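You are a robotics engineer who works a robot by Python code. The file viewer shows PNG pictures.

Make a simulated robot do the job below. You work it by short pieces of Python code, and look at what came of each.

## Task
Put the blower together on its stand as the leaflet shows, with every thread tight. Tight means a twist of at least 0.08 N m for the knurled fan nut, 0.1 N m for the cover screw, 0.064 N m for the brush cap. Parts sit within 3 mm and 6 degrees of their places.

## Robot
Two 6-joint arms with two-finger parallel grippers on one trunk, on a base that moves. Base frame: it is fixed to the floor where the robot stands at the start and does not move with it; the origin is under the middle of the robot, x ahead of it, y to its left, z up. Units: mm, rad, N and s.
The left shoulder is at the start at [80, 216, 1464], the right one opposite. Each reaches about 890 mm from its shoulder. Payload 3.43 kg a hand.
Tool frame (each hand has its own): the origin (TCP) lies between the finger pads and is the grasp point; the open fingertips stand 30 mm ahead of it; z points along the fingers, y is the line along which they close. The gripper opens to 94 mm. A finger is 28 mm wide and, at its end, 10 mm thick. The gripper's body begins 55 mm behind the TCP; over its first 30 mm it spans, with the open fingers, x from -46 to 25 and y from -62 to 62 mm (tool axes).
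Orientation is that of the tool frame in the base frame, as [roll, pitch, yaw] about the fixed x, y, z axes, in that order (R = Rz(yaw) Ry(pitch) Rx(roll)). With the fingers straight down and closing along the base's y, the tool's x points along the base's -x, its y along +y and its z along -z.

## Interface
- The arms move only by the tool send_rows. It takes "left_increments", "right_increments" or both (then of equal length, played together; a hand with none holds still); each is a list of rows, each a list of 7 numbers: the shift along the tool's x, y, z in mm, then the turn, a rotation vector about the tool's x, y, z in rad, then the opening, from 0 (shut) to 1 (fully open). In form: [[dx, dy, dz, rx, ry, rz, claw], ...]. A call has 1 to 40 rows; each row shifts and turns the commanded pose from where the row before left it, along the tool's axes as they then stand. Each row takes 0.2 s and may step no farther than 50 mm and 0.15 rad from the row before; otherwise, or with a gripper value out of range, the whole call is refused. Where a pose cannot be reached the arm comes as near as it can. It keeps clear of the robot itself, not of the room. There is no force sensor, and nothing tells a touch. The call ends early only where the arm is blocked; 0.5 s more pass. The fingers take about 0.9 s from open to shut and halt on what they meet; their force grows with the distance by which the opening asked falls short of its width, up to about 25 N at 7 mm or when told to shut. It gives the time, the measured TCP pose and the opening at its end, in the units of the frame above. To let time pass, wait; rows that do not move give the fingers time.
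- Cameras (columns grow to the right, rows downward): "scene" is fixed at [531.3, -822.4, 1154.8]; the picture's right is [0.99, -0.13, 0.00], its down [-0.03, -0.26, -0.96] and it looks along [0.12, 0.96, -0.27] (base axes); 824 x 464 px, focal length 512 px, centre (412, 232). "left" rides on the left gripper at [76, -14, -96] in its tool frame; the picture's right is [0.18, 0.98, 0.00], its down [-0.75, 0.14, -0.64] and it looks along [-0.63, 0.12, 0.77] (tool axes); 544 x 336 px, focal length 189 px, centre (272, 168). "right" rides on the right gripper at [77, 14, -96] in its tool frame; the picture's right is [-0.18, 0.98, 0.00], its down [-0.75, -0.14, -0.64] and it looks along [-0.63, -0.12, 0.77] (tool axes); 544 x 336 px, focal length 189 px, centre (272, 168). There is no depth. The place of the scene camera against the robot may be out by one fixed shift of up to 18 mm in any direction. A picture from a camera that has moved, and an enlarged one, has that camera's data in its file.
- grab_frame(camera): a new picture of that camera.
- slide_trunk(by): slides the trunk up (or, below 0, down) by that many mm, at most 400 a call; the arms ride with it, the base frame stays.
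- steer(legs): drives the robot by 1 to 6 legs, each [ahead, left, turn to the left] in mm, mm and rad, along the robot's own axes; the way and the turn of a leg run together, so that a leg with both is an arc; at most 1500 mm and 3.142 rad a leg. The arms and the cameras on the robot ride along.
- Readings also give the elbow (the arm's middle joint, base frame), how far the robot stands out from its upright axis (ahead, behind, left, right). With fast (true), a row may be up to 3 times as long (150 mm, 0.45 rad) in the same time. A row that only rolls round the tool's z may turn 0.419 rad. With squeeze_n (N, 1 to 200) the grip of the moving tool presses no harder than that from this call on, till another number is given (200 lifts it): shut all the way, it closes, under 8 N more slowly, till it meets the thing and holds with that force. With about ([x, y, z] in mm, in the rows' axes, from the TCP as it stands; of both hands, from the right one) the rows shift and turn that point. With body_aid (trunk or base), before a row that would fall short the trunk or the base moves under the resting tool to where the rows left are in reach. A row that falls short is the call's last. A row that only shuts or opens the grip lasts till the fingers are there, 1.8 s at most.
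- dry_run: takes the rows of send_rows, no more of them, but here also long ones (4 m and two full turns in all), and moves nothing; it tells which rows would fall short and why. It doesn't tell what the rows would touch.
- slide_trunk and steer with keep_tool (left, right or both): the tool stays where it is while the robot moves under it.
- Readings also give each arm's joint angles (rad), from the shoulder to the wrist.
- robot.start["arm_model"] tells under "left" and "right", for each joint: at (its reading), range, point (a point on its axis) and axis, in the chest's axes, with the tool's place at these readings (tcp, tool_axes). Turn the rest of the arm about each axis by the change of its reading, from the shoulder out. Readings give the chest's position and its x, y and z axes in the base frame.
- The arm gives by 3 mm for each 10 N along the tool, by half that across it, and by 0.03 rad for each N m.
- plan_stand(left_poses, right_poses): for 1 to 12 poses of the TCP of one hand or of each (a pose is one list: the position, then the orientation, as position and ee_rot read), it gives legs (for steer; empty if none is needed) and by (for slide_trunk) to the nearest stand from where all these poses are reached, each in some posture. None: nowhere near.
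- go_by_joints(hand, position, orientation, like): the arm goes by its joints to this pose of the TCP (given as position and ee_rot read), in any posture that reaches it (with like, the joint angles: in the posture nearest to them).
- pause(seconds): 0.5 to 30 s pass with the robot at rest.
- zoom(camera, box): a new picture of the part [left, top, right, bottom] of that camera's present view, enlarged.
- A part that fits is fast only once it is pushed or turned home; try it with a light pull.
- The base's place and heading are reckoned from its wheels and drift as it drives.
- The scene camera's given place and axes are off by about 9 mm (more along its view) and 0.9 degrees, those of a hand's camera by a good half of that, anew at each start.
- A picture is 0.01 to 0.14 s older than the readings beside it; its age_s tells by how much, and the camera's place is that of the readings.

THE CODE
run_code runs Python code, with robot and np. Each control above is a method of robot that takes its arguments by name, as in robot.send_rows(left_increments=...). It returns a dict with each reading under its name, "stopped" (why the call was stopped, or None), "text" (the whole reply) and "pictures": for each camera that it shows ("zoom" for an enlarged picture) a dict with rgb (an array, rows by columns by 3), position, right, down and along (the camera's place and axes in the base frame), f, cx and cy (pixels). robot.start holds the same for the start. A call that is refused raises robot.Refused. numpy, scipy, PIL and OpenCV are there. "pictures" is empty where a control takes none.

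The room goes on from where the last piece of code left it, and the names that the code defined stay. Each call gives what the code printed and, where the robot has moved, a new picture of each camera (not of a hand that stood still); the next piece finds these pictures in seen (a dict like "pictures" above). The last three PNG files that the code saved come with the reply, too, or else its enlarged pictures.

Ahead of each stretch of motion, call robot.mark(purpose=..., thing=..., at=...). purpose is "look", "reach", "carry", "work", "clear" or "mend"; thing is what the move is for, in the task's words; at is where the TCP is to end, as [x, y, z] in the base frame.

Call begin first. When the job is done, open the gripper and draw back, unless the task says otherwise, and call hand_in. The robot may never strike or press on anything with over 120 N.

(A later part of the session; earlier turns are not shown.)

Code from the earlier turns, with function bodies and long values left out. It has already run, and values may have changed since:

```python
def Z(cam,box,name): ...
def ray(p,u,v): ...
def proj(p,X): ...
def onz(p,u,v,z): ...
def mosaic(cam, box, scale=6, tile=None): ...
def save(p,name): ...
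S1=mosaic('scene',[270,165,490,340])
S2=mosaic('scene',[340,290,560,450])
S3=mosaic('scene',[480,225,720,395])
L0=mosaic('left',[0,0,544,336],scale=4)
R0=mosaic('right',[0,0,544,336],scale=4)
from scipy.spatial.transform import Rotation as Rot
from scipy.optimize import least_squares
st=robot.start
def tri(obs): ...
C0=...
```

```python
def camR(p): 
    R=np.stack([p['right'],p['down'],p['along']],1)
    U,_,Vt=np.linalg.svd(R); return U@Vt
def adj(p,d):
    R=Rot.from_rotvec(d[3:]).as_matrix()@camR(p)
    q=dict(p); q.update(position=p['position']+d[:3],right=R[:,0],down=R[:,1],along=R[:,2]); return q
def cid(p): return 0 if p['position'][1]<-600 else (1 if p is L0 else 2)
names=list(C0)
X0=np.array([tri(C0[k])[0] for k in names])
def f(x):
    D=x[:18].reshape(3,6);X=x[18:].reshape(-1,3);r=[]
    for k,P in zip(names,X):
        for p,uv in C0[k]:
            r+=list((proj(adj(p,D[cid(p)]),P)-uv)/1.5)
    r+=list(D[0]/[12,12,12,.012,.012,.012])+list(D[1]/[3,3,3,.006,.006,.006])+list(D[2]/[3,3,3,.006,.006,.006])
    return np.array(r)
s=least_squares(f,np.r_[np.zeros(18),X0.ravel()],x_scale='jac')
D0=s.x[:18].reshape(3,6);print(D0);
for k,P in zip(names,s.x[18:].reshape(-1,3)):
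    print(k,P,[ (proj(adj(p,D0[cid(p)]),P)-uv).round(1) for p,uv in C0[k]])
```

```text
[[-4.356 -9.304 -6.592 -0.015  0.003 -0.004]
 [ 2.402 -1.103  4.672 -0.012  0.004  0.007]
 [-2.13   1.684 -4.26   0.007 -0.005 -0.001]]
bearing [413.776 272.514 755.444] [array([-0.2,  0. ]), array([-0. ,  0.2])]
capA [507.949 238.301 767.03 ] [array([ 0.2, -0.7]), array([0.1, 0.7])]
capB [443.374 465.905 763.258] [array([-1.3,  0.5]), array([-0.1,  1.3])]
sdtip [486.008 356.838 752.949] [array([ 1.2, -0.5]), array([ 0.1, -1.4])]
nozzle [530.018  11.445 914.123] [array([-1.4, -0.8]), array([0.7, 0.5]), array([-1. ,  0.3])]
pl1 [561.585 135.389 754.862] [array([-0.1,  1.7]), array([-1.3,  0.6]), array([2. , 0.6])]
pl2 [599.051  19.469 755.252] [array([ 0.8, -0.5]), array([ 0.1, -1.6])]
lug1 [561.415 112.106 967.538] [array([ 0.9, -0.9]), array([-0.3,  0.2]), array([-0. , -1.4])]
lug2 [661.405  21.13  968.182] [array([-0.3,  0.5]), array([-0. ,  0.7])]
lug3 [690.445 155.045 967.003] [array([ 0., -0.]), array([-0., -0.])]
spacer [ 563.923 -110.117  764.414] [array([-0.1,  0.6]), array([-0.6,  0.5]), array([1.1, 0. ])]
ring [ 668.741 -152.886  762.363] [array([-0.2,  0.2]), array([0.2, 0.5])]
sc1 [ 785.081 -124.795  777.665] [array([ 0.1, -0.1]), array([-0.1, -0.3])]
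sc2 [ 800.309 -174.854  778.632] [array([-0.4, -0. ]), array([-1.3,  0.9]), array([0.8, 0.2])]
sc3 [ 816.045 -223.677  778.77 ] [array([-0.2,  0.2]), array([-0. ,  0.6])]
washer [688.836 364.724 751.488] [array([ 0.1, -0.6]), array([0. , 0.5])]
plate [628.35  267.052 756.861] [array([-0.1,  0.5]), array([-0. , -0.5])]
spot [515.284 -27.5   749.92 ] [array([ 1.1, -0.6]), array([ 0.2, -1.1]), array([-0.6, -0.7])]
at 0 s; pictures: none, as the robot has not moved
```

```python
s1,s2,s3=[adj(p,D0[0]) for p in (S1,S2,S3)]
l0=adj(L0,D0[1]);r0=adj(R0,D0[2])
def onvert(p,u,v,c):
    # point on ray nearest to the vertical line through c ; returns (lateral offset, z)
    d=ray(p,u,v);o=p['position'];h=d[:2]
    t=((np.array(c[:2])-o[:2])@h)/(h@h);P=o+t*d
    n=np.array([h[1],-h[0]])/np.linalg.norm(h)
    return round(float((P[:2]-c[:2])@n),1),round(float(P[2]),1)
Hc=np.array([637.8,96.1])
print('housing',[onvert(s1,*uv,Hc) for uv in [(588,118),(1038,116),(601,118),(1026,116),(590,262),(1035,258),(698,330),(930,330),(700,580),(930,580),(677,600),(955,595)]])
print('stand corners',[onz(s1,*uv,755) for uv in [(577,718),(718,857),(1233,757)]])
print('table edge',[onz(s1,*uv,750) for uv in [(0,585),(295,1048),(100,378),(690,317)]],onz(s2,290,958,750))
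print('wall',[onz(s3,*uv,750) for uv in [(290,135),(1439,628)]])
print('stator base front',onz(s3,692,482,750))
print('fan rim front',onz(s3,350,367,750), onz(s3,483,315,752))
print('cover lugs',[onz(s3,*uv,762) for uv in [(797,560),(1337,692),(954,803)]])
print('block',[onz(s3,*uv,750) for uv in [(472,986),(760,896)]],onz(s2,781,192,750))
print('arm hole',onz(s3,170,512,774))
print('nut',onz(s2,138,232,750))
print('strip',[onz(s2,*uv,750) for uv in [(628,885),(681,869),(148,294)]])
print('brush',[onz(s2,*uv,767) for uv in [(400,512),(546,680)]])
print('grille',onz(l0,1487,505,762),'sd',onz(l0,1282,742,762),onz(l0,1273,597,760))
sc=adj(robot.start['pictures']['scene'],D0[0])
print('box',[onz(sc,*uv,750) for uv in [(457,258),(528,247)]])
```

```text
housing [(-69.0, 967.3), (69.4, 967.5), (-65.1, 967.2), (65.8, 967.4), (-69.5, 922.0), (69.2, 922.6), (-36.3, 898.9), (36.7, 898.6), (-36.9, 815.7), (37.2, 815.3), (-44.4, 809.2), (45.3, 810.4)]
stand corners [array([561.678, 136.534, 755.   ]), array([598.812,  19.685, 755.   ]), array([772.507,  74.136, 755.   ])]
table edge [array([348.873, 313.401, 750.   ]), array([476.142, -75.195, 750.   ]), array([357.504, 605.53 , 750.   ]), array([644.32 , 681.234, 750.   ])] [ 564.066 -346.661  750.   ]
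wall [array([976.698, 340.52 , 750.   ]), array([1139.848, -129.64 ,  750.   ])]
stator base front [979.407  -9.693 750.   ]
fan rim front [908.643  93.84  750.   ] [970.624 128.843 752.   ]
cover lugs [array([970.299, -88.46 , 762.   ]), array([1070.015, -179.989,  762.   ]), array([ 940.871, -218.641,  762.   ])]
block [array([ 802.403, -259.333,  750.   ]), array([ 884.828, -233.112,  750.   ])] [732.501 -45.87  750.   ]
arm hole [795.34  -58.654 774.   ]
nut [547.744 -46.132 750.   ]
strip [array([ 631.073, -334.845,  750.   ]), array([ 642.277, -331.597,  750.   ]), array([548.943, -82.754, 750.   ])]
brush [array([ 599.936, -224.896,  767.   ]), array([ 622.084, -291.448,  767.   ])]
grille [511.171 480.181 762.   ] sd [685.819 439.486 762.   ] [584.386 397.291 760.   ]
box [array([782.259, 286.292, 750.   ]), array([977.279, 344.536, 750.   ])]
at 0 s; pictures: none, as the robot has not moved
```

```python
A=mosaic('scene',[0,0,340,464],scale=3); save(A,'a')
th=np.radians(18.0)
nT=np.array([np.cos(th),np.sin(th),0]);tT=np.array([-np.sin(th),np.cos(th),0])
def T2B(X,Y,z): return np.r_[Hc,0]+nT*X+tT*Y+[0,0,z]
def rpy(R): return Rot.from_matrix(R).as_euler('xyz')
def Rdown(yaw): return Rot.from_euler('xyz',[np.pi,0,np.pi+yaw]).as_matrix()
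o=list(rpy(Rdown(th)))
rp=[list(T2B(312,-188,810))+o,list(T2B(289,-48,790))+o,list(T2B(258,-356,790))+o,list(T2B(0,0,1100))+o,list(T2B(-135,-363,790))+o]
lp=[list(T2B(-158,237,790))+o,list(T2B(131,240,790))+o,list(T2B(0,0,1150))+o]
print(robot.plan_stand(left_poses=lp,right_poses=rp))
for z in (300,500,700,900,1100,1300): print(z,proj(sc,[0,0,z]),proj(sc,[100,0,z]),proj(sc,[200,0,z]))
```

```text
{'stopped': None, 'text': 'legs: None\nby: None', 'legs': None, 'by': None, 'pictures': {}}
300 [ 76.539 552.296] [132.886 546.163] [187.796 540.187]
500 [ 55.649 463.788] [115.726 458.495] [174.176 453.346]
700 [ 31.999 363.591] [ 96.332 359.418] [158.81  355.365]
900 [  5.006 249.224] [ 74.238 246.549] [141.338 243.956]
1100 [-26.095 117.455] [ 48.839 116.794] [121.295 116.154]
1300 [-62.318 -36.017] [ 19.332 -33.945] [ 98.069 -31.946]
at 0 s; pictures: scene, a.png
```

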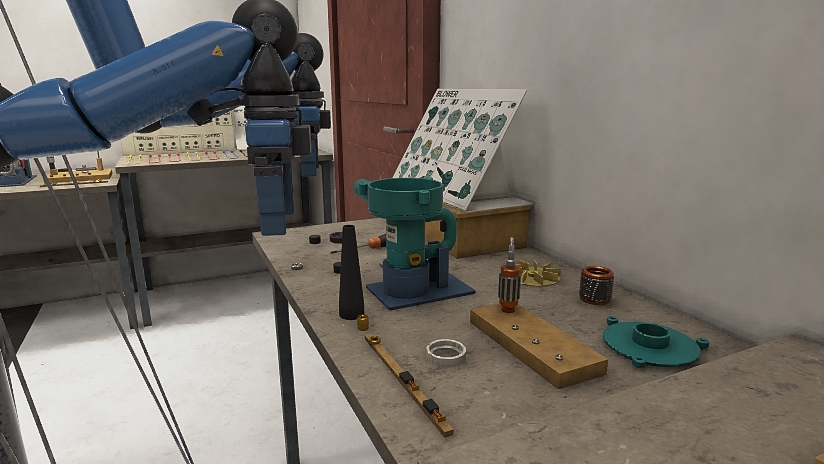

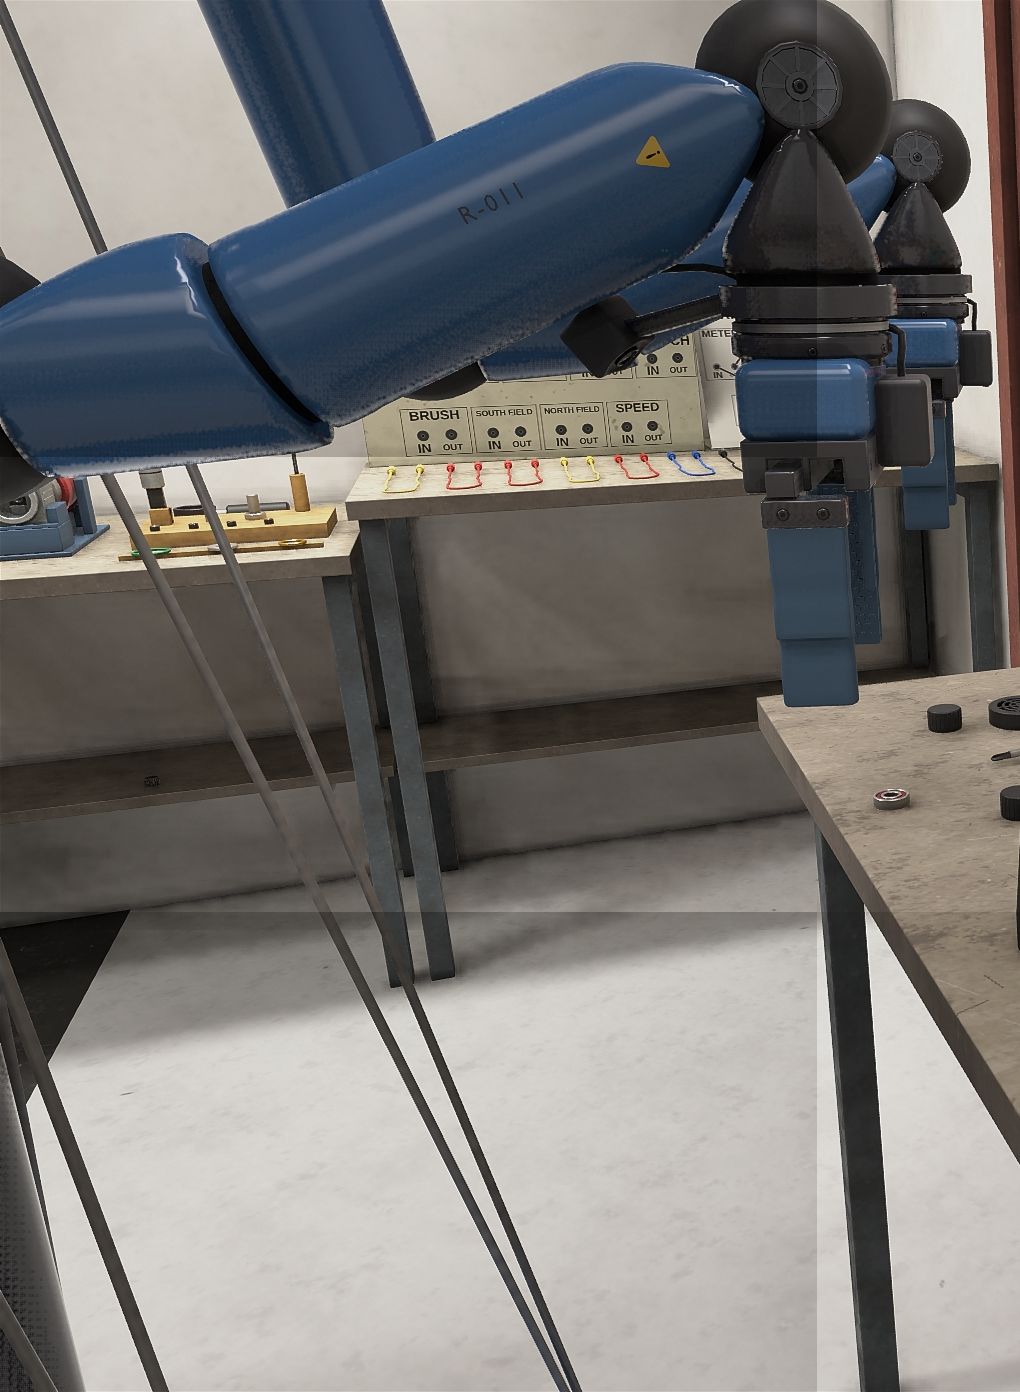

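```python
a=adj(A,D0[0])
def plane(p,uv1,uv2):
    n=np.cross(ray(p,*uv1),ray(p,*uv2));n/=np.linalg.norm(n);return n,n@p['position']
P1=plane(a,(100,248),(562,1390));P2=plane(a,(192,465),(578,1390));P3=plane(a,(5,990),(155,1390))
for Pa,Pb in ((P1,P2),(P2,P1),(P3,P1),(P3,P2)):
    nb=Pb[0]*[1,-1,1]
    print([np.linalg.solve(np.array([Pa[0],nb,[0,0,1]]),[Pa[1],Pb[1],z]).round(0) for z in (300,750,1300)])
AM=st['arm_model']
def fk(h,q,full=False):
    m=AM[h];R=np.eye(3);t=np.zeros(3);pts=[]
    for i in range(7):
        ax=np.array(m['axis'][i]);p=np.array(m['point'][i]);pts.append(R@p+t)
        if i==2: continue
        Ri=Rot.from_rotvec(ax/np.linalg.norm(ax)*(q[i]-m['at'][i])).as_matrix()
        t=R@(p-Ri@p)+t;R=R@Ri
    P=R@np.array(m['tcp'])+t;Rt=R@np.array(m['tool_axes']).T
    return (P,Rt,np.array(pts)) if full else (P,Rt)
def ik(h,P,R,q0=None):
    m=AM[h];idx=[0,1,3,4,5,6];rg=np.array(m['range'])[idx]
    q0=np.array(m['at'] if q0 is None else q0,float)
    def f(x):
        q=np.zeros(7);q[idx]=x;p,r=fk(h,q)
        return np.r_[(p-P),200*Rot.from_matrix(r@R.T).as_rotvec()]
    s=least_squares(f,np.clip(q0[idx],rg[:,0]+1e-4,rg[:,1]-1e-4),bounds=(rg[:,0],rg[:,1]),xtol=1e-6,ftol=1e-6)
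    q=np.zeros(7);q[idx]=s.x
    return q,np.linalg.norm(s.fun)
for h in AM:
    p=np.array(AM[h]['point']);print(np.linalg.norm(p[3]-p[1]),np.linalg.norm(p[5]-p[3]))
# reach table for tool down: r vs dz(TCP - shoulder)
for r in (150,200,250,300,350,400,450,500,550,600,630,650,670):
    ok=[dz for dz in range(-900,0,20) if ik('right',np.array([80+r,-216,dz]),Rdown(0))[1]<0.5]
    print(r,(min(ok),max(ok)) if ok else None)
```

```text
[array([260., -11., 300.]), array([169.,  -5., 750.]), array([  58.,    1., 1300.])]
[array([260.,  11., 300.]), array([169.,   5., 750.]), array([  58.,   -1., 1300.])]
[array([ 153., -193.,  300.]), array([  83., -159.,  750.]), array([  -3., -117., 1300.])]
[array([ 160., -202.,  300.]), array([  86., -163.,  750.]), array([  -4., -116., 1300.])]
364.2834610574573 319.7732634226945
364.3597809857723 319.6840471465538
150 (-860, -440)
200 (-840, -460)
250 (-840, -480)
300 (-820, -480)
350 (-780, -480)
400 (-760, -460)
450 (-720, -440)
500 (-660, -420)
550 (-600, -380)
600 (-520, -320)
630 (-460, -280)
650 (-400, -220)
670 (-340, -80)
at 0 s; pictures: none, as the robot has not moved
```

```python
lib=r'''
import numpy as np, cv2, time, pickle
from PIL import Image, ImageDraw
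from scipy.spatial.transform import Rotation as Rot
from scipy.optimize import least_squares
ZT=750.0
def T4(R,t):
    M=np.eye(4);M[:3,:3]=R;M[:3,3]=t;return M
def D4(d): return T4(Rot.from_rotvec(d[3:]).as_matrix(),d[:3])
def V6(M): return np.r_[M[:3,3],Rot.from_matrix(M[:3,:3]).as_rotvec()]
inv=np.linalg.inv
def camT(p): return T4(camR(p),p['position'])
def withT(p,M):
    q=dict(p);q.update(position=M[:3,3].copy(),right=M[:3,0].copy(),down=M[:3,1].copy(),along=M[:3,2].copy());return q
def rays(p,uv):
    uv=np.asarray(uv,float)
    return p['along']+np.outer((uv[:,0]-p['cx'])/p['f'],p['right'])+np.outer((uv[:,1]-p['cy'])/p['f'],p['down'])
def onzs(p,uv,z):
    d=rays(p,uv);return p['position']+d*((z-p['position'][2])/d[:,2])[:,None]
def mosaic(cam,box=None,scale=6):
    base=robot.grab_frame(camera=cam)['pictures'][cam]
    H,W=base['rgb'].shape[:2]
    if box is None: box=[0,0,W,H]
    tw,th=W/scale,H/scale
    l,t,r,b=[int(round(v)) for v in box]
    l=max(l,0);t=max(t,0);r=min(r,W);b=min(b,H)
    sz=(int((r-l)*scale),int((b-t)*scale))
    out=np.zeros((sz[1],sz[0],3),np.float32);ws=np.zeros((sz[1],sz[0]),np.float32)
    f=base['f']*scale; cx=(base['cx']-l)*scale; cy=(base['cy']-t)*scale
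    nx=max(1,int(np.ceil((r-l-3)/(tw-3))));ny=max(1,int(np.ceil((b-t-3)/(th-3))))
    xs=np.linspace(l,r-tw,nx) if nx>1 else [min(max((l+r-tw)/2,0),W-tw)]
    ys=np.linspace(t,b-th,ny) if ny>1 else [min(max((t+b-th)/2,0),H-th)]
    first=None
    for y0 in ys:
        for x0 in xs:
            p=robot.zoom(camera=cam,box=[float(x0),float(y0),float(x0+tw),float(y0+th)])['pictures']['zoom']
            s=f/p['f']
            M=np.array([[s,0,cx-s*p['cx']+(s-1)*0.5],[0,s,cy-s*p['cy']+(s-1)*0.5]])
            im=p['rgb'].astype(np.float32)
            if nx*ny>1:
                ref=base['rgb'][int(y0):int(y0+th),int(x0):int(x0+tw)].reshape(-1,3).mean(0)
                im*=ref/im.reshape(-1,3).mean(0)
            h,w=im.shape[:2]
            wy=np.minimum(np.arange(h)+.5,h-.5-np.arange(h));wx=np.minimum(np.arange(w)+.5,w-.5-np.arange(w))
            wt=np.outer(np.minimum(wy,15),np.minimum(wx,15)).astype(np.float32)
            wi=cv2.warpAffine(im,M,sz,flags=cv2.INTER_CUBIC,borderMode=cv2.BORDER_REPLICATE)
            ww=cv2.warpAffine(wt,M,sz,flags=cv2.INTER_LINEAR)
            out+=wi*ww[...,None];ws+=ww
    out=np.clip(out/np.maximum(ws,1e-6)[...,None],0,255).astype(np.uint8)
    q=dict(base); q.update(rgb=out,f=f,cx=cx,cy=cy,cam=cam)
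    return q
GX=(-215,405);GY=(-480,600);RES=0.5
def ortho(p,z=ZT,gx=GX,gy=GY,res=RES,color=False):
    X,Y=np.meshgrid(np.arange(gx[0],gx[1],res),np.arange(gy[0],gy[1],res),indexing='ij')
    P=np.stack([X,Y,np.full_like(X,z)],-1).reshape(-1,3)
    dep=(P-p['position'])@p['along']
    uv=proj(p,P)-0.5
    H,W=p['rgb'].shape[:2]
    ok=(dep>20)&(uv[:,0]>1)&(uv[:,0]<W-2)&(uv[:,1]>1)&(uv[:,1]<H-2)
    uv[~ok]=-5
    u=uv[:,0].reshape(X.shape).astype(np.float32);v=uv[:,1].reshape(X.shape).astype(np.float32)
    im=cv2.remap(p['rgb'],u,v,cv2.INTER_LINEAR)
    return im,ok.reshape(X.shape)
def feat(p):
    im,ok=ortho(p)
    f=im.astype(np.float32)+1
    g=np.log(f.mean(-1))
    lr=np.log(f[...,0]/f[...,2]);lg=np.log(f[...,1]/f[...,2])
    lr=cv2.GaussianBlur(lr,(0,0),1.5);gb=cv2.GaussianBlur(g,(0,0),1.5)
    m=ok&(lr>0.06)&(lr<0.48)&(gb>np.log(45))&(gb<np.log(245))
    m=cv2.erode(m.astype(np.uint8),np.ones((7,7),np.uint8))
    mf=m.astype(np.float32)
    lo=cv2.GaussianBlur(g*mf,(0,0),7)/np.maximum(cv2.GaussianBlur(mf,(0,0),7),1e-3)
    hp=cv2.GaussianBlur((g-lo)*mf,(0,0),1.4)
    return hp,m
def match(pa,pb,fa=None,fb=None,srch=8,half=26,step=26,thr=0.7):
    ha,ma=fa or feat(pa);hb,mb=fb or feat(pb)
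    both=cv2.boxFilter((ma&mb).astype(np.float32),-1,(2*half+1,2*half+1))
    A=[];B=[];Q=[]
    for i in range(half+srch,ha.shape[0]-half-srch,step):
        for j in range(half+srch,ha.shape[1]-half-srch,step):
            if both[i,j]<0.93: continue
            t=ha[i-half:i+half+1,j-half:j+half+1]
            if t.std()<0.004: continue
            r=cv2.matchTemplate(hb[i-half-srch:i+half+srch+1,j-half-srch:j+half+srch+1],t,cv2.TM_CCOEFF_NORMED)
            _,mx,_,(x,y)=cv2.minMaxLoc(r)
            if mx<thr or x in(0,2*srch) or y in(0,2*srch): continue
            g=np.array([r[y+1,x]-r[y-1,x],r[y,x+1]-r[y,x-1]])/2
            hxy=(r[y+1,x+1]-r[y+1,x-1]-r[y-1,x+1]+r[y-1,x-1])/4
            Hh=np.array([[r[y+1,x]+r[y-1,x]-2*mx,hxy],[hxy,r[y,x+1]+r[y,x-1]-2*mx]])
            if np.linalg.eigvalsh(-Hh).min()<0.01: continue
            d=-np.linalg.solve(Hh,g)
            if np.abs(d).max()>1: continue
            A.append([GX[0]+i*RES,GY[0]+j*RES,ZT]);B.append([GX[0]+(i+y-srch+d[0])*RES,GY[0]+(j+x-srch+d[1])*RES,ZT]);Q.append(mx)
    if not A: return np.zeros((0,2)),np.zeros((0,2)),np.zeros((0,3))
    A=np.array(A);B=np.array(B)
    return proj(pa,A),proj(pb,B),B-A
'''
open('lib1.py','w').write(lib);exec(lib)
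t0=time.time()
SF=mosaic('scene',[240,160,824,464],scale=6);print(time.time()-t0)
LF=mosaic('left',[0,0,544,260],scale=4);RF=mosaic('right',[0,0,544,260],scale=4);print(time.time()-t0)
B2T=inv(T4(Rot.from_euler('z',th).as_matrix(),[Hc[0],Hc[1],0]))
sF=withT(SF,B2T@camT(adj(SF,D0[0])));lF=withT(LF,B2T@camT(adj(LF,D0[1])));rF=withT(RF,B2T@camT(adj(RF,D0[2])))
save(np.vstack([ortho(p,res=1,color=True)[0][::-1,::-1] for p in (sF,lF,rF)]),'o')
for a_,b_ in ((sF,lF),(sF,rF),(lF,rF)):
    ua,ub,d=match(a_,b_);print(len(d),d.mean(0),d.std(0))
print(time.time()-t0)
print('legs',B2T@np.r_[onz(r0,960,320,0),1],B2T@np.r_[onz(r0,920,345,0),1])
```

```text
26.703308820724487
48.38944482803345
215 [ 1.415 -0.174  0.   ] [0.301 1.932 0.   ]
304 [1.55  0.451 0.   ] [0.168 1.211 0.   ]
381 [-0.254  0.833  0.   ] [0.596 1.026 0.   ]
52.15168595314026
legs [-156.305 -415.468    0.       1.   ] [-156.233 -482.44     0.       1.   ]
at 0 s; pictures: o.png
```

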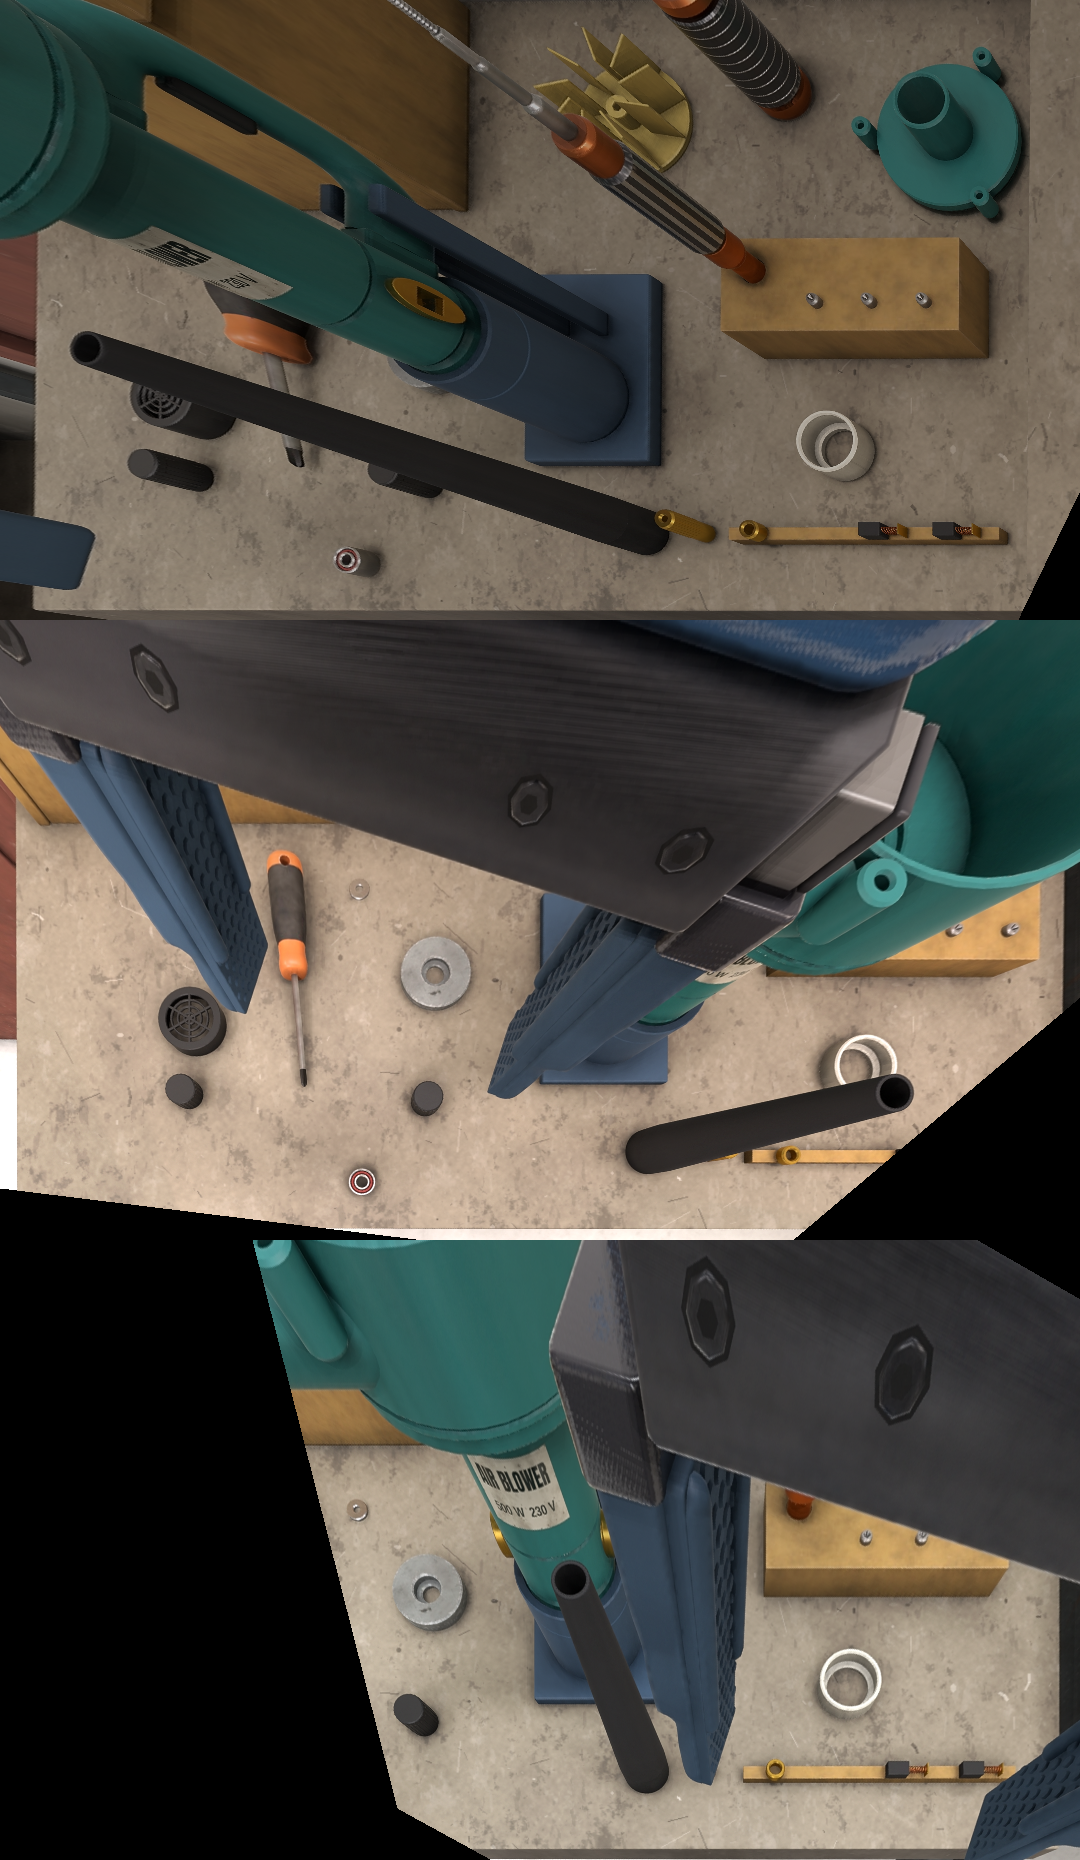

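```python
lib2=r'''
def toolT(r,h): return T4(Rot.from_euler('xyz',r[h+'_ee_rot']).as_matrix(),r[h+'_position'])
def planeres(pa,ua,pb,ub):
    A=onzs(pa,ua,ZT);B=onzs(pb,ub,ZT)
    return (A-B)[:,:2]
def localize(p,keys,iters=2,srch=(24,6),verbose=True):
    # p has a rough pose in table frame
    for it in range(len(srch)):
        fp=feat(p);U=[];P=[]
        for k in keys:
            if 'feat' not in k: k['feat']=feat(k)
            ua,ub,d=match(k,p,k['feat'],fp,srch=srch[it],step=26 if it else 40,thr=0.7 if it else 0.6)
            if len(ua): U.append(ub);P.append(onzs(k,ua,ZT))
        if not U or sum(len(u) for u in U)<12:
            print('localize failed');return None
        U=np.vstack(U);P=np.vstack(P);M0=camT(p)
        def f(d): return (onzs(withT(p,M0@D4(d)),U,ZT)-P)[:,:2].ravel()
        s=least_squares(f,np.zeros(6),loss='cauchy',f_scale=2.0 if it==0 else 0.3,x_scale=[1,1,1,.003,.003,.003])
        s=least_squares(f,s.x,loss='cauchy',f_scale=0.5 if it==0 else 0.25,x_scale=[1,1,1,.003,.003,.003])
        p=withT(p,M0@D4(s.x));r=np.linalg.norm(s.fun.reshape(-1,2),axis=1)
    cov=np.linalg.inv(s.jac.T@s.jac)*np.median(r)**2*4
    if verbose: print('loc n',len(r),'med',np.median(r).round(3),'sd',np.sqrt(np.diag(cov))[:3].round(2))
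    p['n']=len(r);p['med']=np.median(r);p.pop('feat',None)
    return p
'''
open('lib2.py','w').write(lib2);exec(lib2)
V=[sF,lF,rF];RAW=[SF,LF,RF]
B2T0=B2T.copy()
for it in range(2):
    Fs=[feat(p) for p in V]
    Ms=[(i,j)+match(V[i],V[j],Fs[i],Fs[j])[:2] for i,j in ((0,1),(0,2),(1,2))]
    def f(x):
        W=[withT(p,camT(p)@D4(x[6*i:6*i+6])) for i,p in enumerate(V)]
        r=[(planeres(W[i],ua,W[j],ub)/0.2).ravel() for i,j,ua,ub in Ms]
        r=np.concatenate(r);r=np.sign(r)*np.sqrt(4*np.log1p(r*r/4))
        pr=[]
        for i in range(3):
            d=V6(inv(B2T0@camT(RAW[i]))@camT(W[i]))
            pr+=list(d/([12,12,12,.012,.012,.012] if i==0 else [3,3,3,.006,.006,.006]))
        # keep scale from collapsing : residuals normalised by camera height
        sc_=(W[1]['position'][2]+W[2]['position'][2]-2*ZT)/692
        return np.r_[r/sc_,pr]
    s=least_squares(f,np.zeros(18),x_scale=np.tile([1,1,1,.003,.003,.003],3))
    V=[withT(p,camT(p)@D4(s.x[6*i:6*i+6])) for i,p in enumerate(V)]
    for i,j,ua,ub in Ms: print(i,j,len(ua),np.median(np.linalg.norm(planeres(V[i],ua,V[j],ub),axis=1)))
    print(s.fun[-18:])
KEYS=V
for p in V: print(p['position'])
CS=camT(V[0])
s1,s2,s3=[withT(p,CS) for p in (S1,S2,S3)];l0=withT(L0,camT(V[1]));r0=withT(R0,camT(V[2]))
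mp={id(S1):s1,id(S2):s2,id(S3):s3,id(L0):l0,id(R0):r0}
for k,o in C0.items(): print(k,*tri([(mp[id(p)],uv) for p,uv in o]))
```

```text
0 1 215 0.0529544631663925
0 2 304 0.0418549994376049
1 2 381 0.04697060053413914
[-0.004  1.236 -0.613 -0.716  0.006  0.136 -0.529  1.849 -0.724  1.845 -0.439 -2.203  0.375 -1.576  0.182 -0.33   0.639  1.116]
0 1 569 0.03704096511539808
0 2 355 0.027857902048987318
1 2 381 0.03150476223088361
[ 0.009  1.242 -0.601 -0.709 -0.015  0.129 -0.523  1.832 -0.727  1.868 -0.425 -2.237  0.372 -1.566  0.189 -0.314  0.665  1.079]
[-389.694 -850.54  1142.345]
[-195.785  235.4   1101.8  ]
[-337.207 -129.853 1092.451]
bearing [-159.54   237.242  757.753] [0.378 0.378]
capA [-80.368 175.684 767.049] [0.113 0.113]
capB [-73.005 409.85  767.587] [0.985 0.985]
sdtip [-65.475 294.764 755.977] [0.016 0.016]
nozzle [-128.547  -46.794  913.997] [0.47  0.294 0.361]
pl1 [-61.15   61.545 755.36 ] [1.654 0.96  1.409]
pl2 [-60.676 -60.245 755.743] [0.132 0.132]
lug1 [-67.844  39.424 967.821] [0.351 0.36  0.408]
lug2 [ -0.542 -77.774 967.995] [0.6 0.6]
lug3 [ 67.446  39.572 967.85 ] [0.588 0.588]
spacer [-134.285 -173.545  763.945] [1.063 0.544 0.711]
ring [ -47.811 -246.712  762.104] [0.745 0.745]
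sc1 [  71.217 -255.893  777.941] [0.344 0.344]
sc2 [  70.62  -307.471  777.829] [0.871 0.292 0.581]
sc3 [  70.706 -358.55   777.702] [0.809 0.809]
washer [130.939 240.208 750.738] [0.295 0.295]
plate [ 43.088 165.966 756.378] [0.683 0.683]
spot [-155.004  -79.496  750.116] [0.335 0.088 0.303]
at 0 s; pictures: none, as the robot has not moved
```

```python
lib3=r'''
from scipy.ndimage import map_coordinates
def samp(p,uv):
    if 'fl' not in p: p['fl']=cv2.GaussianBlur(p['rgb'].astype(np.float32),(0,0),0.8)
    sh=uv.shape[:-1];u=uv[...,0].ravel()-.5;v=uv[...,1].ravel()-.5
    return np.stack([map_coordinates(p['fl'][...,c],[v,u],order=1,mode='nearest') for c in range(3)],-1).reshape(sh+(3,))
def edges(p,uv,n,w,pol=0,minG=2.0):
    s=np.arange(-w,w+.01,0.5)
    I=samp(p,uv[:,None,:]+s[None,:,None]*n[:,None,:])
    G=np.gradient(I,axis=1)*2
    g=np.linalg.norm(G,axis=-1)/1.7 if pol==0 else pol*G.mean(-1)
    k=np.argmax(g[:,1:-1]*(1-0.3*(s[1:-1]/w)**2),1)+1;i=np.arange(len(uv))
    a,b,c=g[i,k-1],g[i,k],g[i,k+1]
    d=np.clip((a-c)/(2*(a-2*b+c)-1e-9),-1,1)
    ok=(b>minG)&(k>1)&(k<len(s)-2)
    return uv+(s[k]+d*.5)[:,None]*n,ok
def basis(ax):
    ax=np.array(ax,float);ax/=np.linalg.norm(ax)
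    e1=np.array([1.,0,0]) if abs(ax[0])<.9 else np.array([0,1.,0])
    e1=e1-ax*(e1@ax);e1/=np.linalg.norm(e1);return e1,np.cross(ax,e1),ax
def circ(c,r,a,ax=(0,0,1)):
    e1,e2,_=basis(ax);return np.array(c,float)+r*(np.outer(np.cos(a),e1)+np.outer(np.sin(a),e2))
def cn(p,c,r,a,ax):
    uv=proj(p,circ(c,r,a,ax));t=proj(p,circ(c,r,a+1e-3,ax))-uv;t/=np.linalg.norm(t,axis=1)[:,None]
    n=np.stack([t[:,1],-t[:,0]],1);n*=np.sign(((uv-proj(p,np.array(c,float)))*n).sum(1))[:,None];return uv,n
def fitcircle(obs,c,r,free='xyr',ax=(0,0,1),w=(6,3,2),pol=0,N=90,verbose=True):
    # obs: list of (pic,(a0,a1) deg)
    x=np.r_[c,r].astype(float);idx=['xyzr'.index(k) for k in free]
    for ww in w:
        E=[]
        for p,(a0,a1) in obs:
            a=np.radians(np.linspace(a0,a1,N));uv,n=cn(p,x[:3],x[3],a,ax)
            e,ok=edges(p,uv,n,ww,pol);E.append((p,a[ok],e[ok]))
        def f(y):
            xx=x.copy();xx[idx]=y;o=[]
            for p,a,e in E:
                uv,n=cn(p,xx[:3],xx[3],a,ax);o.append(((uv-e)*n).sum(1))
            return np.concatenate(o)
        s=least_squares(f,x[idx],loss='cauchy',f_scale=0.6);x[idx]=s.x
    if verbose: print('circle',x.round(2),'n',len(s.fun),'med',np.median(abs(s.fun)).round(2))
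    return x
def silh(p,c,ax,r,ts):
    ax=np.array(ax,float);ax/=np.linalg.norm(ax);P=np.array(c,float)+np.outer(ts,ax)
    v=p['position']-P;v-=np.outer(v@ax,ax);d=np.linalg.norm(v,axis=1)[:,None];v/=d;sd=np.cross(ax,v)
    out=[]
    for sg in (1,-1):
        Q=P+r*(v*(r/d)+sg*sd*np.sqrt(1-(r/d)**2));uv=proj(p,Q);t=proj(p,Q+ax*.1)-uv;t/=np.linalg.norm(t,axis=1)[:,None]
        n=np.stack([t[:,1],-t[:,0]],1);n*=np.sign(((uv-proj(p,P))*n).sum(1))[:,None];out.append((uv,n))
    return np.vstack([o[0] for o in out]),np.vstack([o[1] for o in out])
def draw(p,circles=(),pts=(),lines=(),center=None,size=None,mag=1,name=None):
    im=p['rgb'];H,W=im.shape[:2];l=t=0
    if center is not None:
        c=proj(p,np.array(center,float)) if len(center)==3 else center
        size=size or 300
        sw,sh=(size,size) if np.isscalar(size) else size
        l=int(c[0]-sw/2);t=int(c[1]-sh/2)
        im=np.array(Image.fromarray(im).crop((l,t,l+int(sw),t+int(sh))))
    im=cv2.resize(im,None,fx=mag,fy=mag,interpolation=cv2.INTER_CUBIC) if mag!=1 else im.copy()
    def tr(P): return np.round((((proj(p,np.array(P,float))-[l,t])*mag)-.5)*16).astype(np.int32)
    for cc in circles:
        c,r=cc[:2];ax=cc[2] if len(cc)>2 else (0,0,1)
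        for q in tr(circ(c,r,np.linspace(0,2*np.pi,73),ax)): cv2.circle(im,tuple(map(int,q)),12,(255,0,255),-1,cv2.LINE_AA,4)
    for P in pts:
        q=tr(P);cv2.circle(im,tuple(map(int,q)),24,(0,255,255),-1,cv2.LINE_AA,4)
    for a,b in lines: cv2.line(im,tuple(map(int,tr(a))),tuple(map(int,tr(b))),(255,255,0),1,cv2.LINE_AA,4)
    if name: save(im,name)
    return im
def crop(p,center,size,mag=1):
    c=proj(p,np.array(center,float)) if len(center)==3 else center
    sw,sh=(size,size) if np.isscalar(size) else size
    l=int(c[0]-sw/2);t=int(c[1]-sh/2)
    im=np.array(Image.fromarray(p['rgb']).crop((l,t,l+int(sw),t+int(sh))))
    im=cv2.resize(im,None,fx=mag,fy=mag,interpolation=cv2.INTER_CUBIC)
    q={k:v for k,v in p.items() if k not in('fl','feat')};q.update(rgb=im,f=p['f']*mag,cx=(p['cx']-l)*mag,cy=(p['cy']-t)*mag);return q
def side(p,c,z0,z1,hw,res=0.125,grid=10):
    # re-project onto the vertical plane through c that faces the camera
    d=np.array(c[:2])-p['position'][:2];d/=np.linalg.norm(d);e=np.array([d[1],-d[0],0])
    s,z=np.meshgrid(np.arange(-hw,hw,res),np.arange(z1,z0,-res))
    P=np.array([c[0],c[1],0.])+s[...,None]*e+z[...,None]*np.array([0,0,1.])
    uv=(proj(p,P.reshape(-1,3))-.5).reshape(s.shape+(2,)).astype(np.float32)
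    im=cv2.remap(p['rgb'],uv[...,0],uv[...,1],cv2.INTER_CUBIC)
    for zz in range(int(np.ceil(z0/grid)*grid),int(z1),grid):
        y=int(round((z1-zz)/res));im[y:y+1,::6]=(255,255,0);cv2.putText(im,str(zz),(0,y-2),0,.4,(255,255,0))
    for ss in range(-int(hw//grid)*grid,int(hw),grid):
        x=int(round((ss+hw)/res));im[::6,x:x+1]=(0,255,255) if ss else (255,0,255)
    return im
def hcat(ims):
    H=max(i.shape[0] for i in ims);return np.hstack([np.pad(i,((0,H-i.shape[0]),(0,4),(0,0))) for i in ims])
def bright(im,g=0.6): return (255*(im/255.)**g).astype(np.uint8)
'''
open('lib3.py','w').write(lib3);exec(lib3)
sF,lF,rF=KEYS
rim=fitcircle([(sF,(0,360)),(lF,(200,350)),(rF,(170,330))],[0,0.4,967.6],65.5,'xyzr')
stt=fitcircle([(sF,(170,300))],[312,-188,750],25,'xyr',w=(10,5,3))
save(hcat([side(sF,(102,-196),760,920,25),side(sF,(312,-188),740,830,40)]),'a')
save(side(sF,(0,0),740,990,110,res=0.2),'b')
save(hcat([draw(sF,center=(289,-48,760),size=(420,260),mag=3)]),'c')
```

```text
circle [ -0.78  -0.3  967.7   64.51] n 208 med 0.38
circle [ 311.41 -187.65  750.     25.33] n 85 med 0.65
at 0 s; pictures: a.png, b.png, c.png
```

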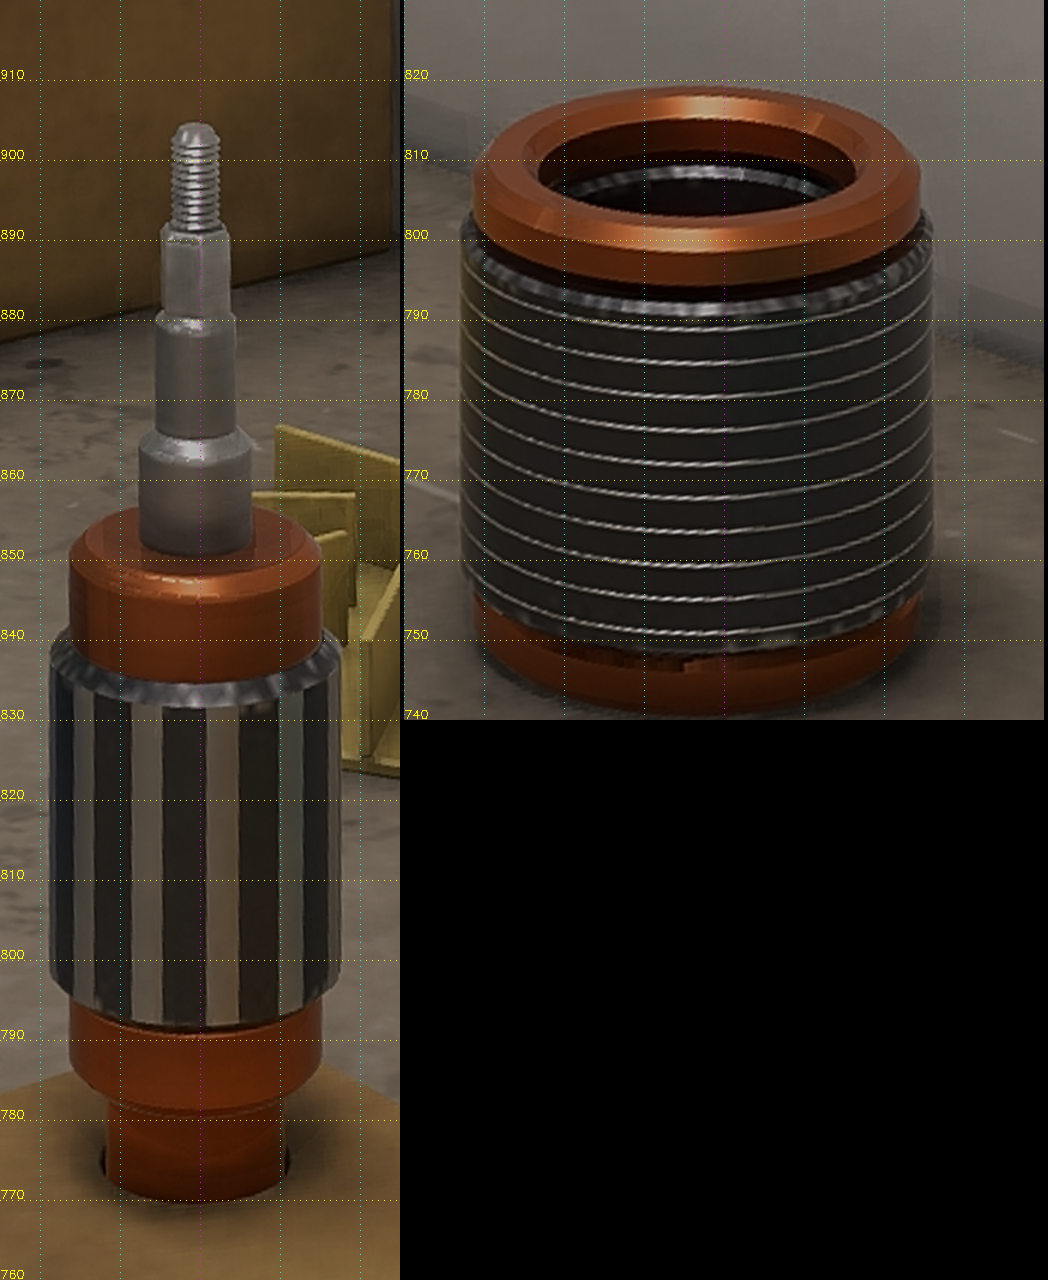

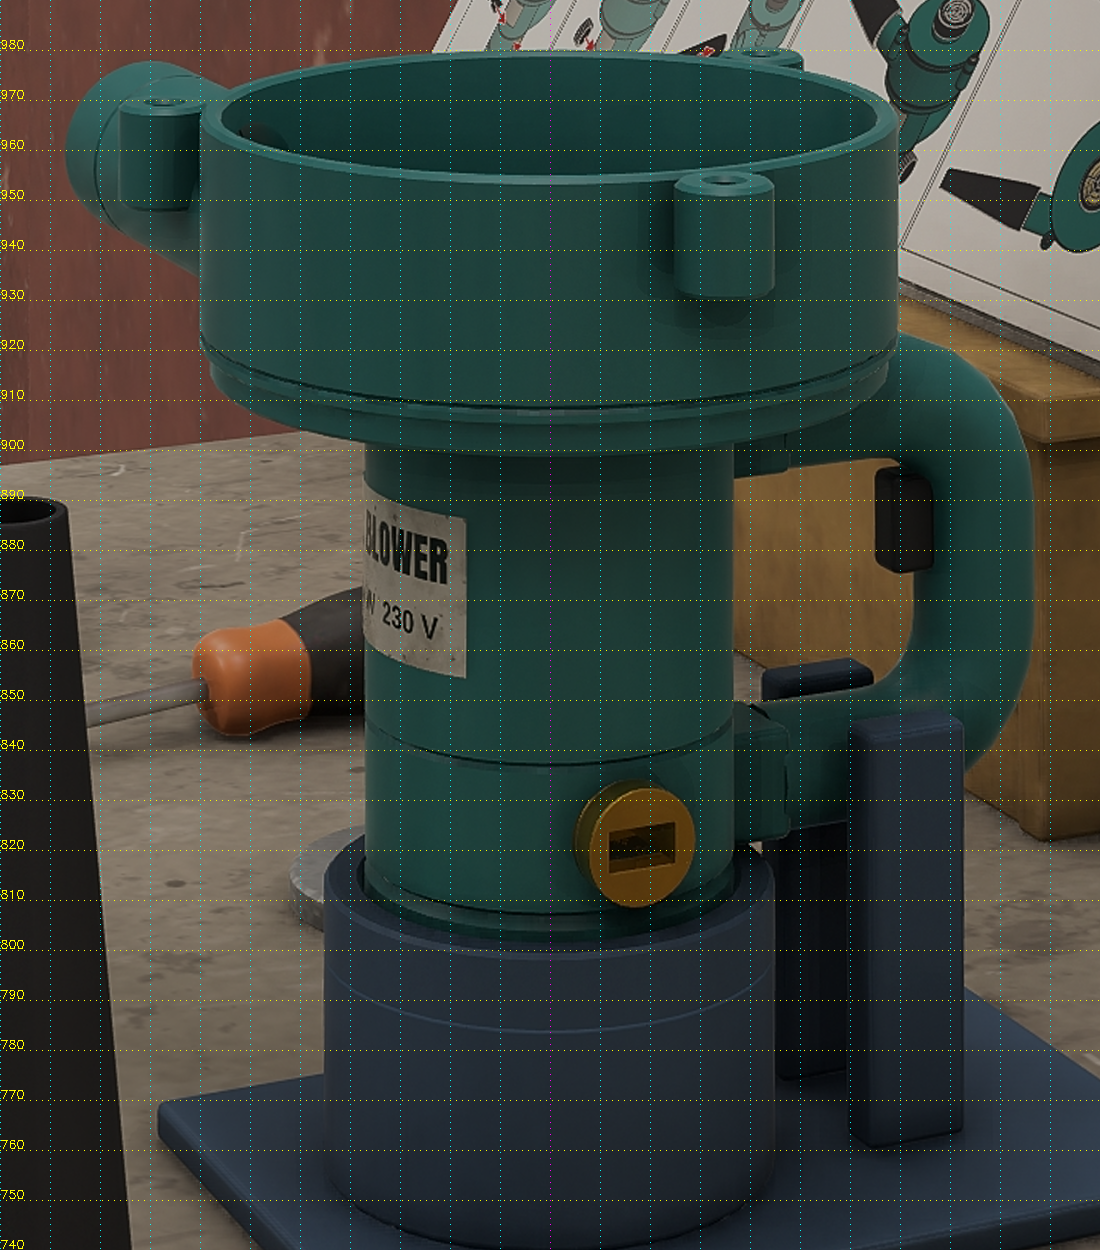

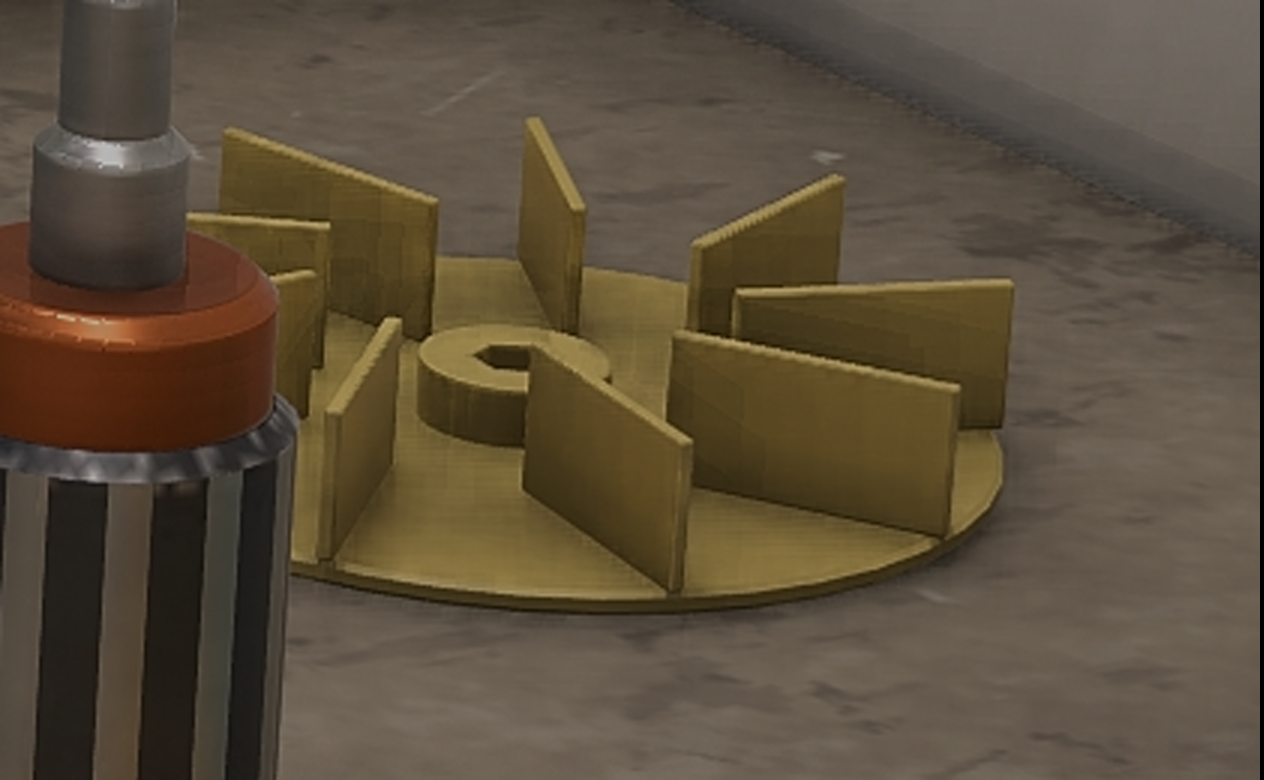

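```python
G=mosaic('scene',[170,0,340,245],scale=6);g=withT(G,CS)
NOM={h:inv(toolT(st,h))@camT(st['pictures'][h]) for h in('left','right')}
for h in NOM: print(h,V6(NOM[h]))
TR0=camT(rF)@inv(NOM['right']);print(TR0)
def planeview(p,M,ax0,ax1,r0_,r1_,off=0,res=0.2,grid=10):
    # view reprojected on a plane of frame M ; ax0 to the right, ax1 downward
    s,z=np.meshgrid(np.arange(r0_[0],r0_[1],res*np.sign(r0_[1]-r0_[0])),np.arange(r1_[0],r1_[1],res*np.sign(r1_[1]-r1_[0])))
    P=np.zeros(s.shape+(3,));P[...,ax0]=s;P[...,ax1]=z;P[...,3-ax0-ax1]=off
    P=P.reshape(-1,3)@M[:3,:3].T+M[:3,3]
    uv=(proj(p,P)-.5).reshape(s.shape+(2,)).astype(np.float32)
    im=cv2.remap(p['rgb'],uv[...,0],uv[...,1],cv2.INTER_CUBIC)
    if grid:
        for zz in range(int(np.ceil(min(r1_)/grid)*grid),int(max(r1_))+1,grid):
            y=int(round(abs(zz-r1_[0])/res));im[y:y+1,::6]=(255,255,0);cv2.putText(im,str(zz),(0,y-2),0,.4,(255,255,0))
        for ss in range(int(np.ceil(min(r0_)/grid)*grid),int(max(r0_))+1,grid):
            x=int(round(abs(ss-r0_[0])/res));im[::6,x:x+1]=(0,255,255) if ss else (255,0,255);cv2.putText(im,str(ss),(x+1,10),0,.35,(0,255,255))
    return im
save(bright(planeview(g,TR0,0,2,(130,-70),(-230,45),off=0,res=0.25)),'a')
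save(bright(hcat([planeview(g,TR0,0,2,(35,-35),(-70,45),off=-57,res=0.125),planeview(rF,TR0,1,2,(-70,70),(-60,45),off=14,res=0.125)])),'b')
```

```text
left [ 77.995 -12.491 -97.798  -0.578  -0.482   1.325]
right [ 76.292  12.984 -96.095  -0.506  -0.609   1.678]
[[  -0.95     0.311    0.005 -268.223]
 [   0.311    0.95     0.006 -165.344]
 [  -0.003    0.007   -1.     996.509]
 [   0.       0.       0.       1.   ]]
at 0 s; pictures: a.png, b.png
```

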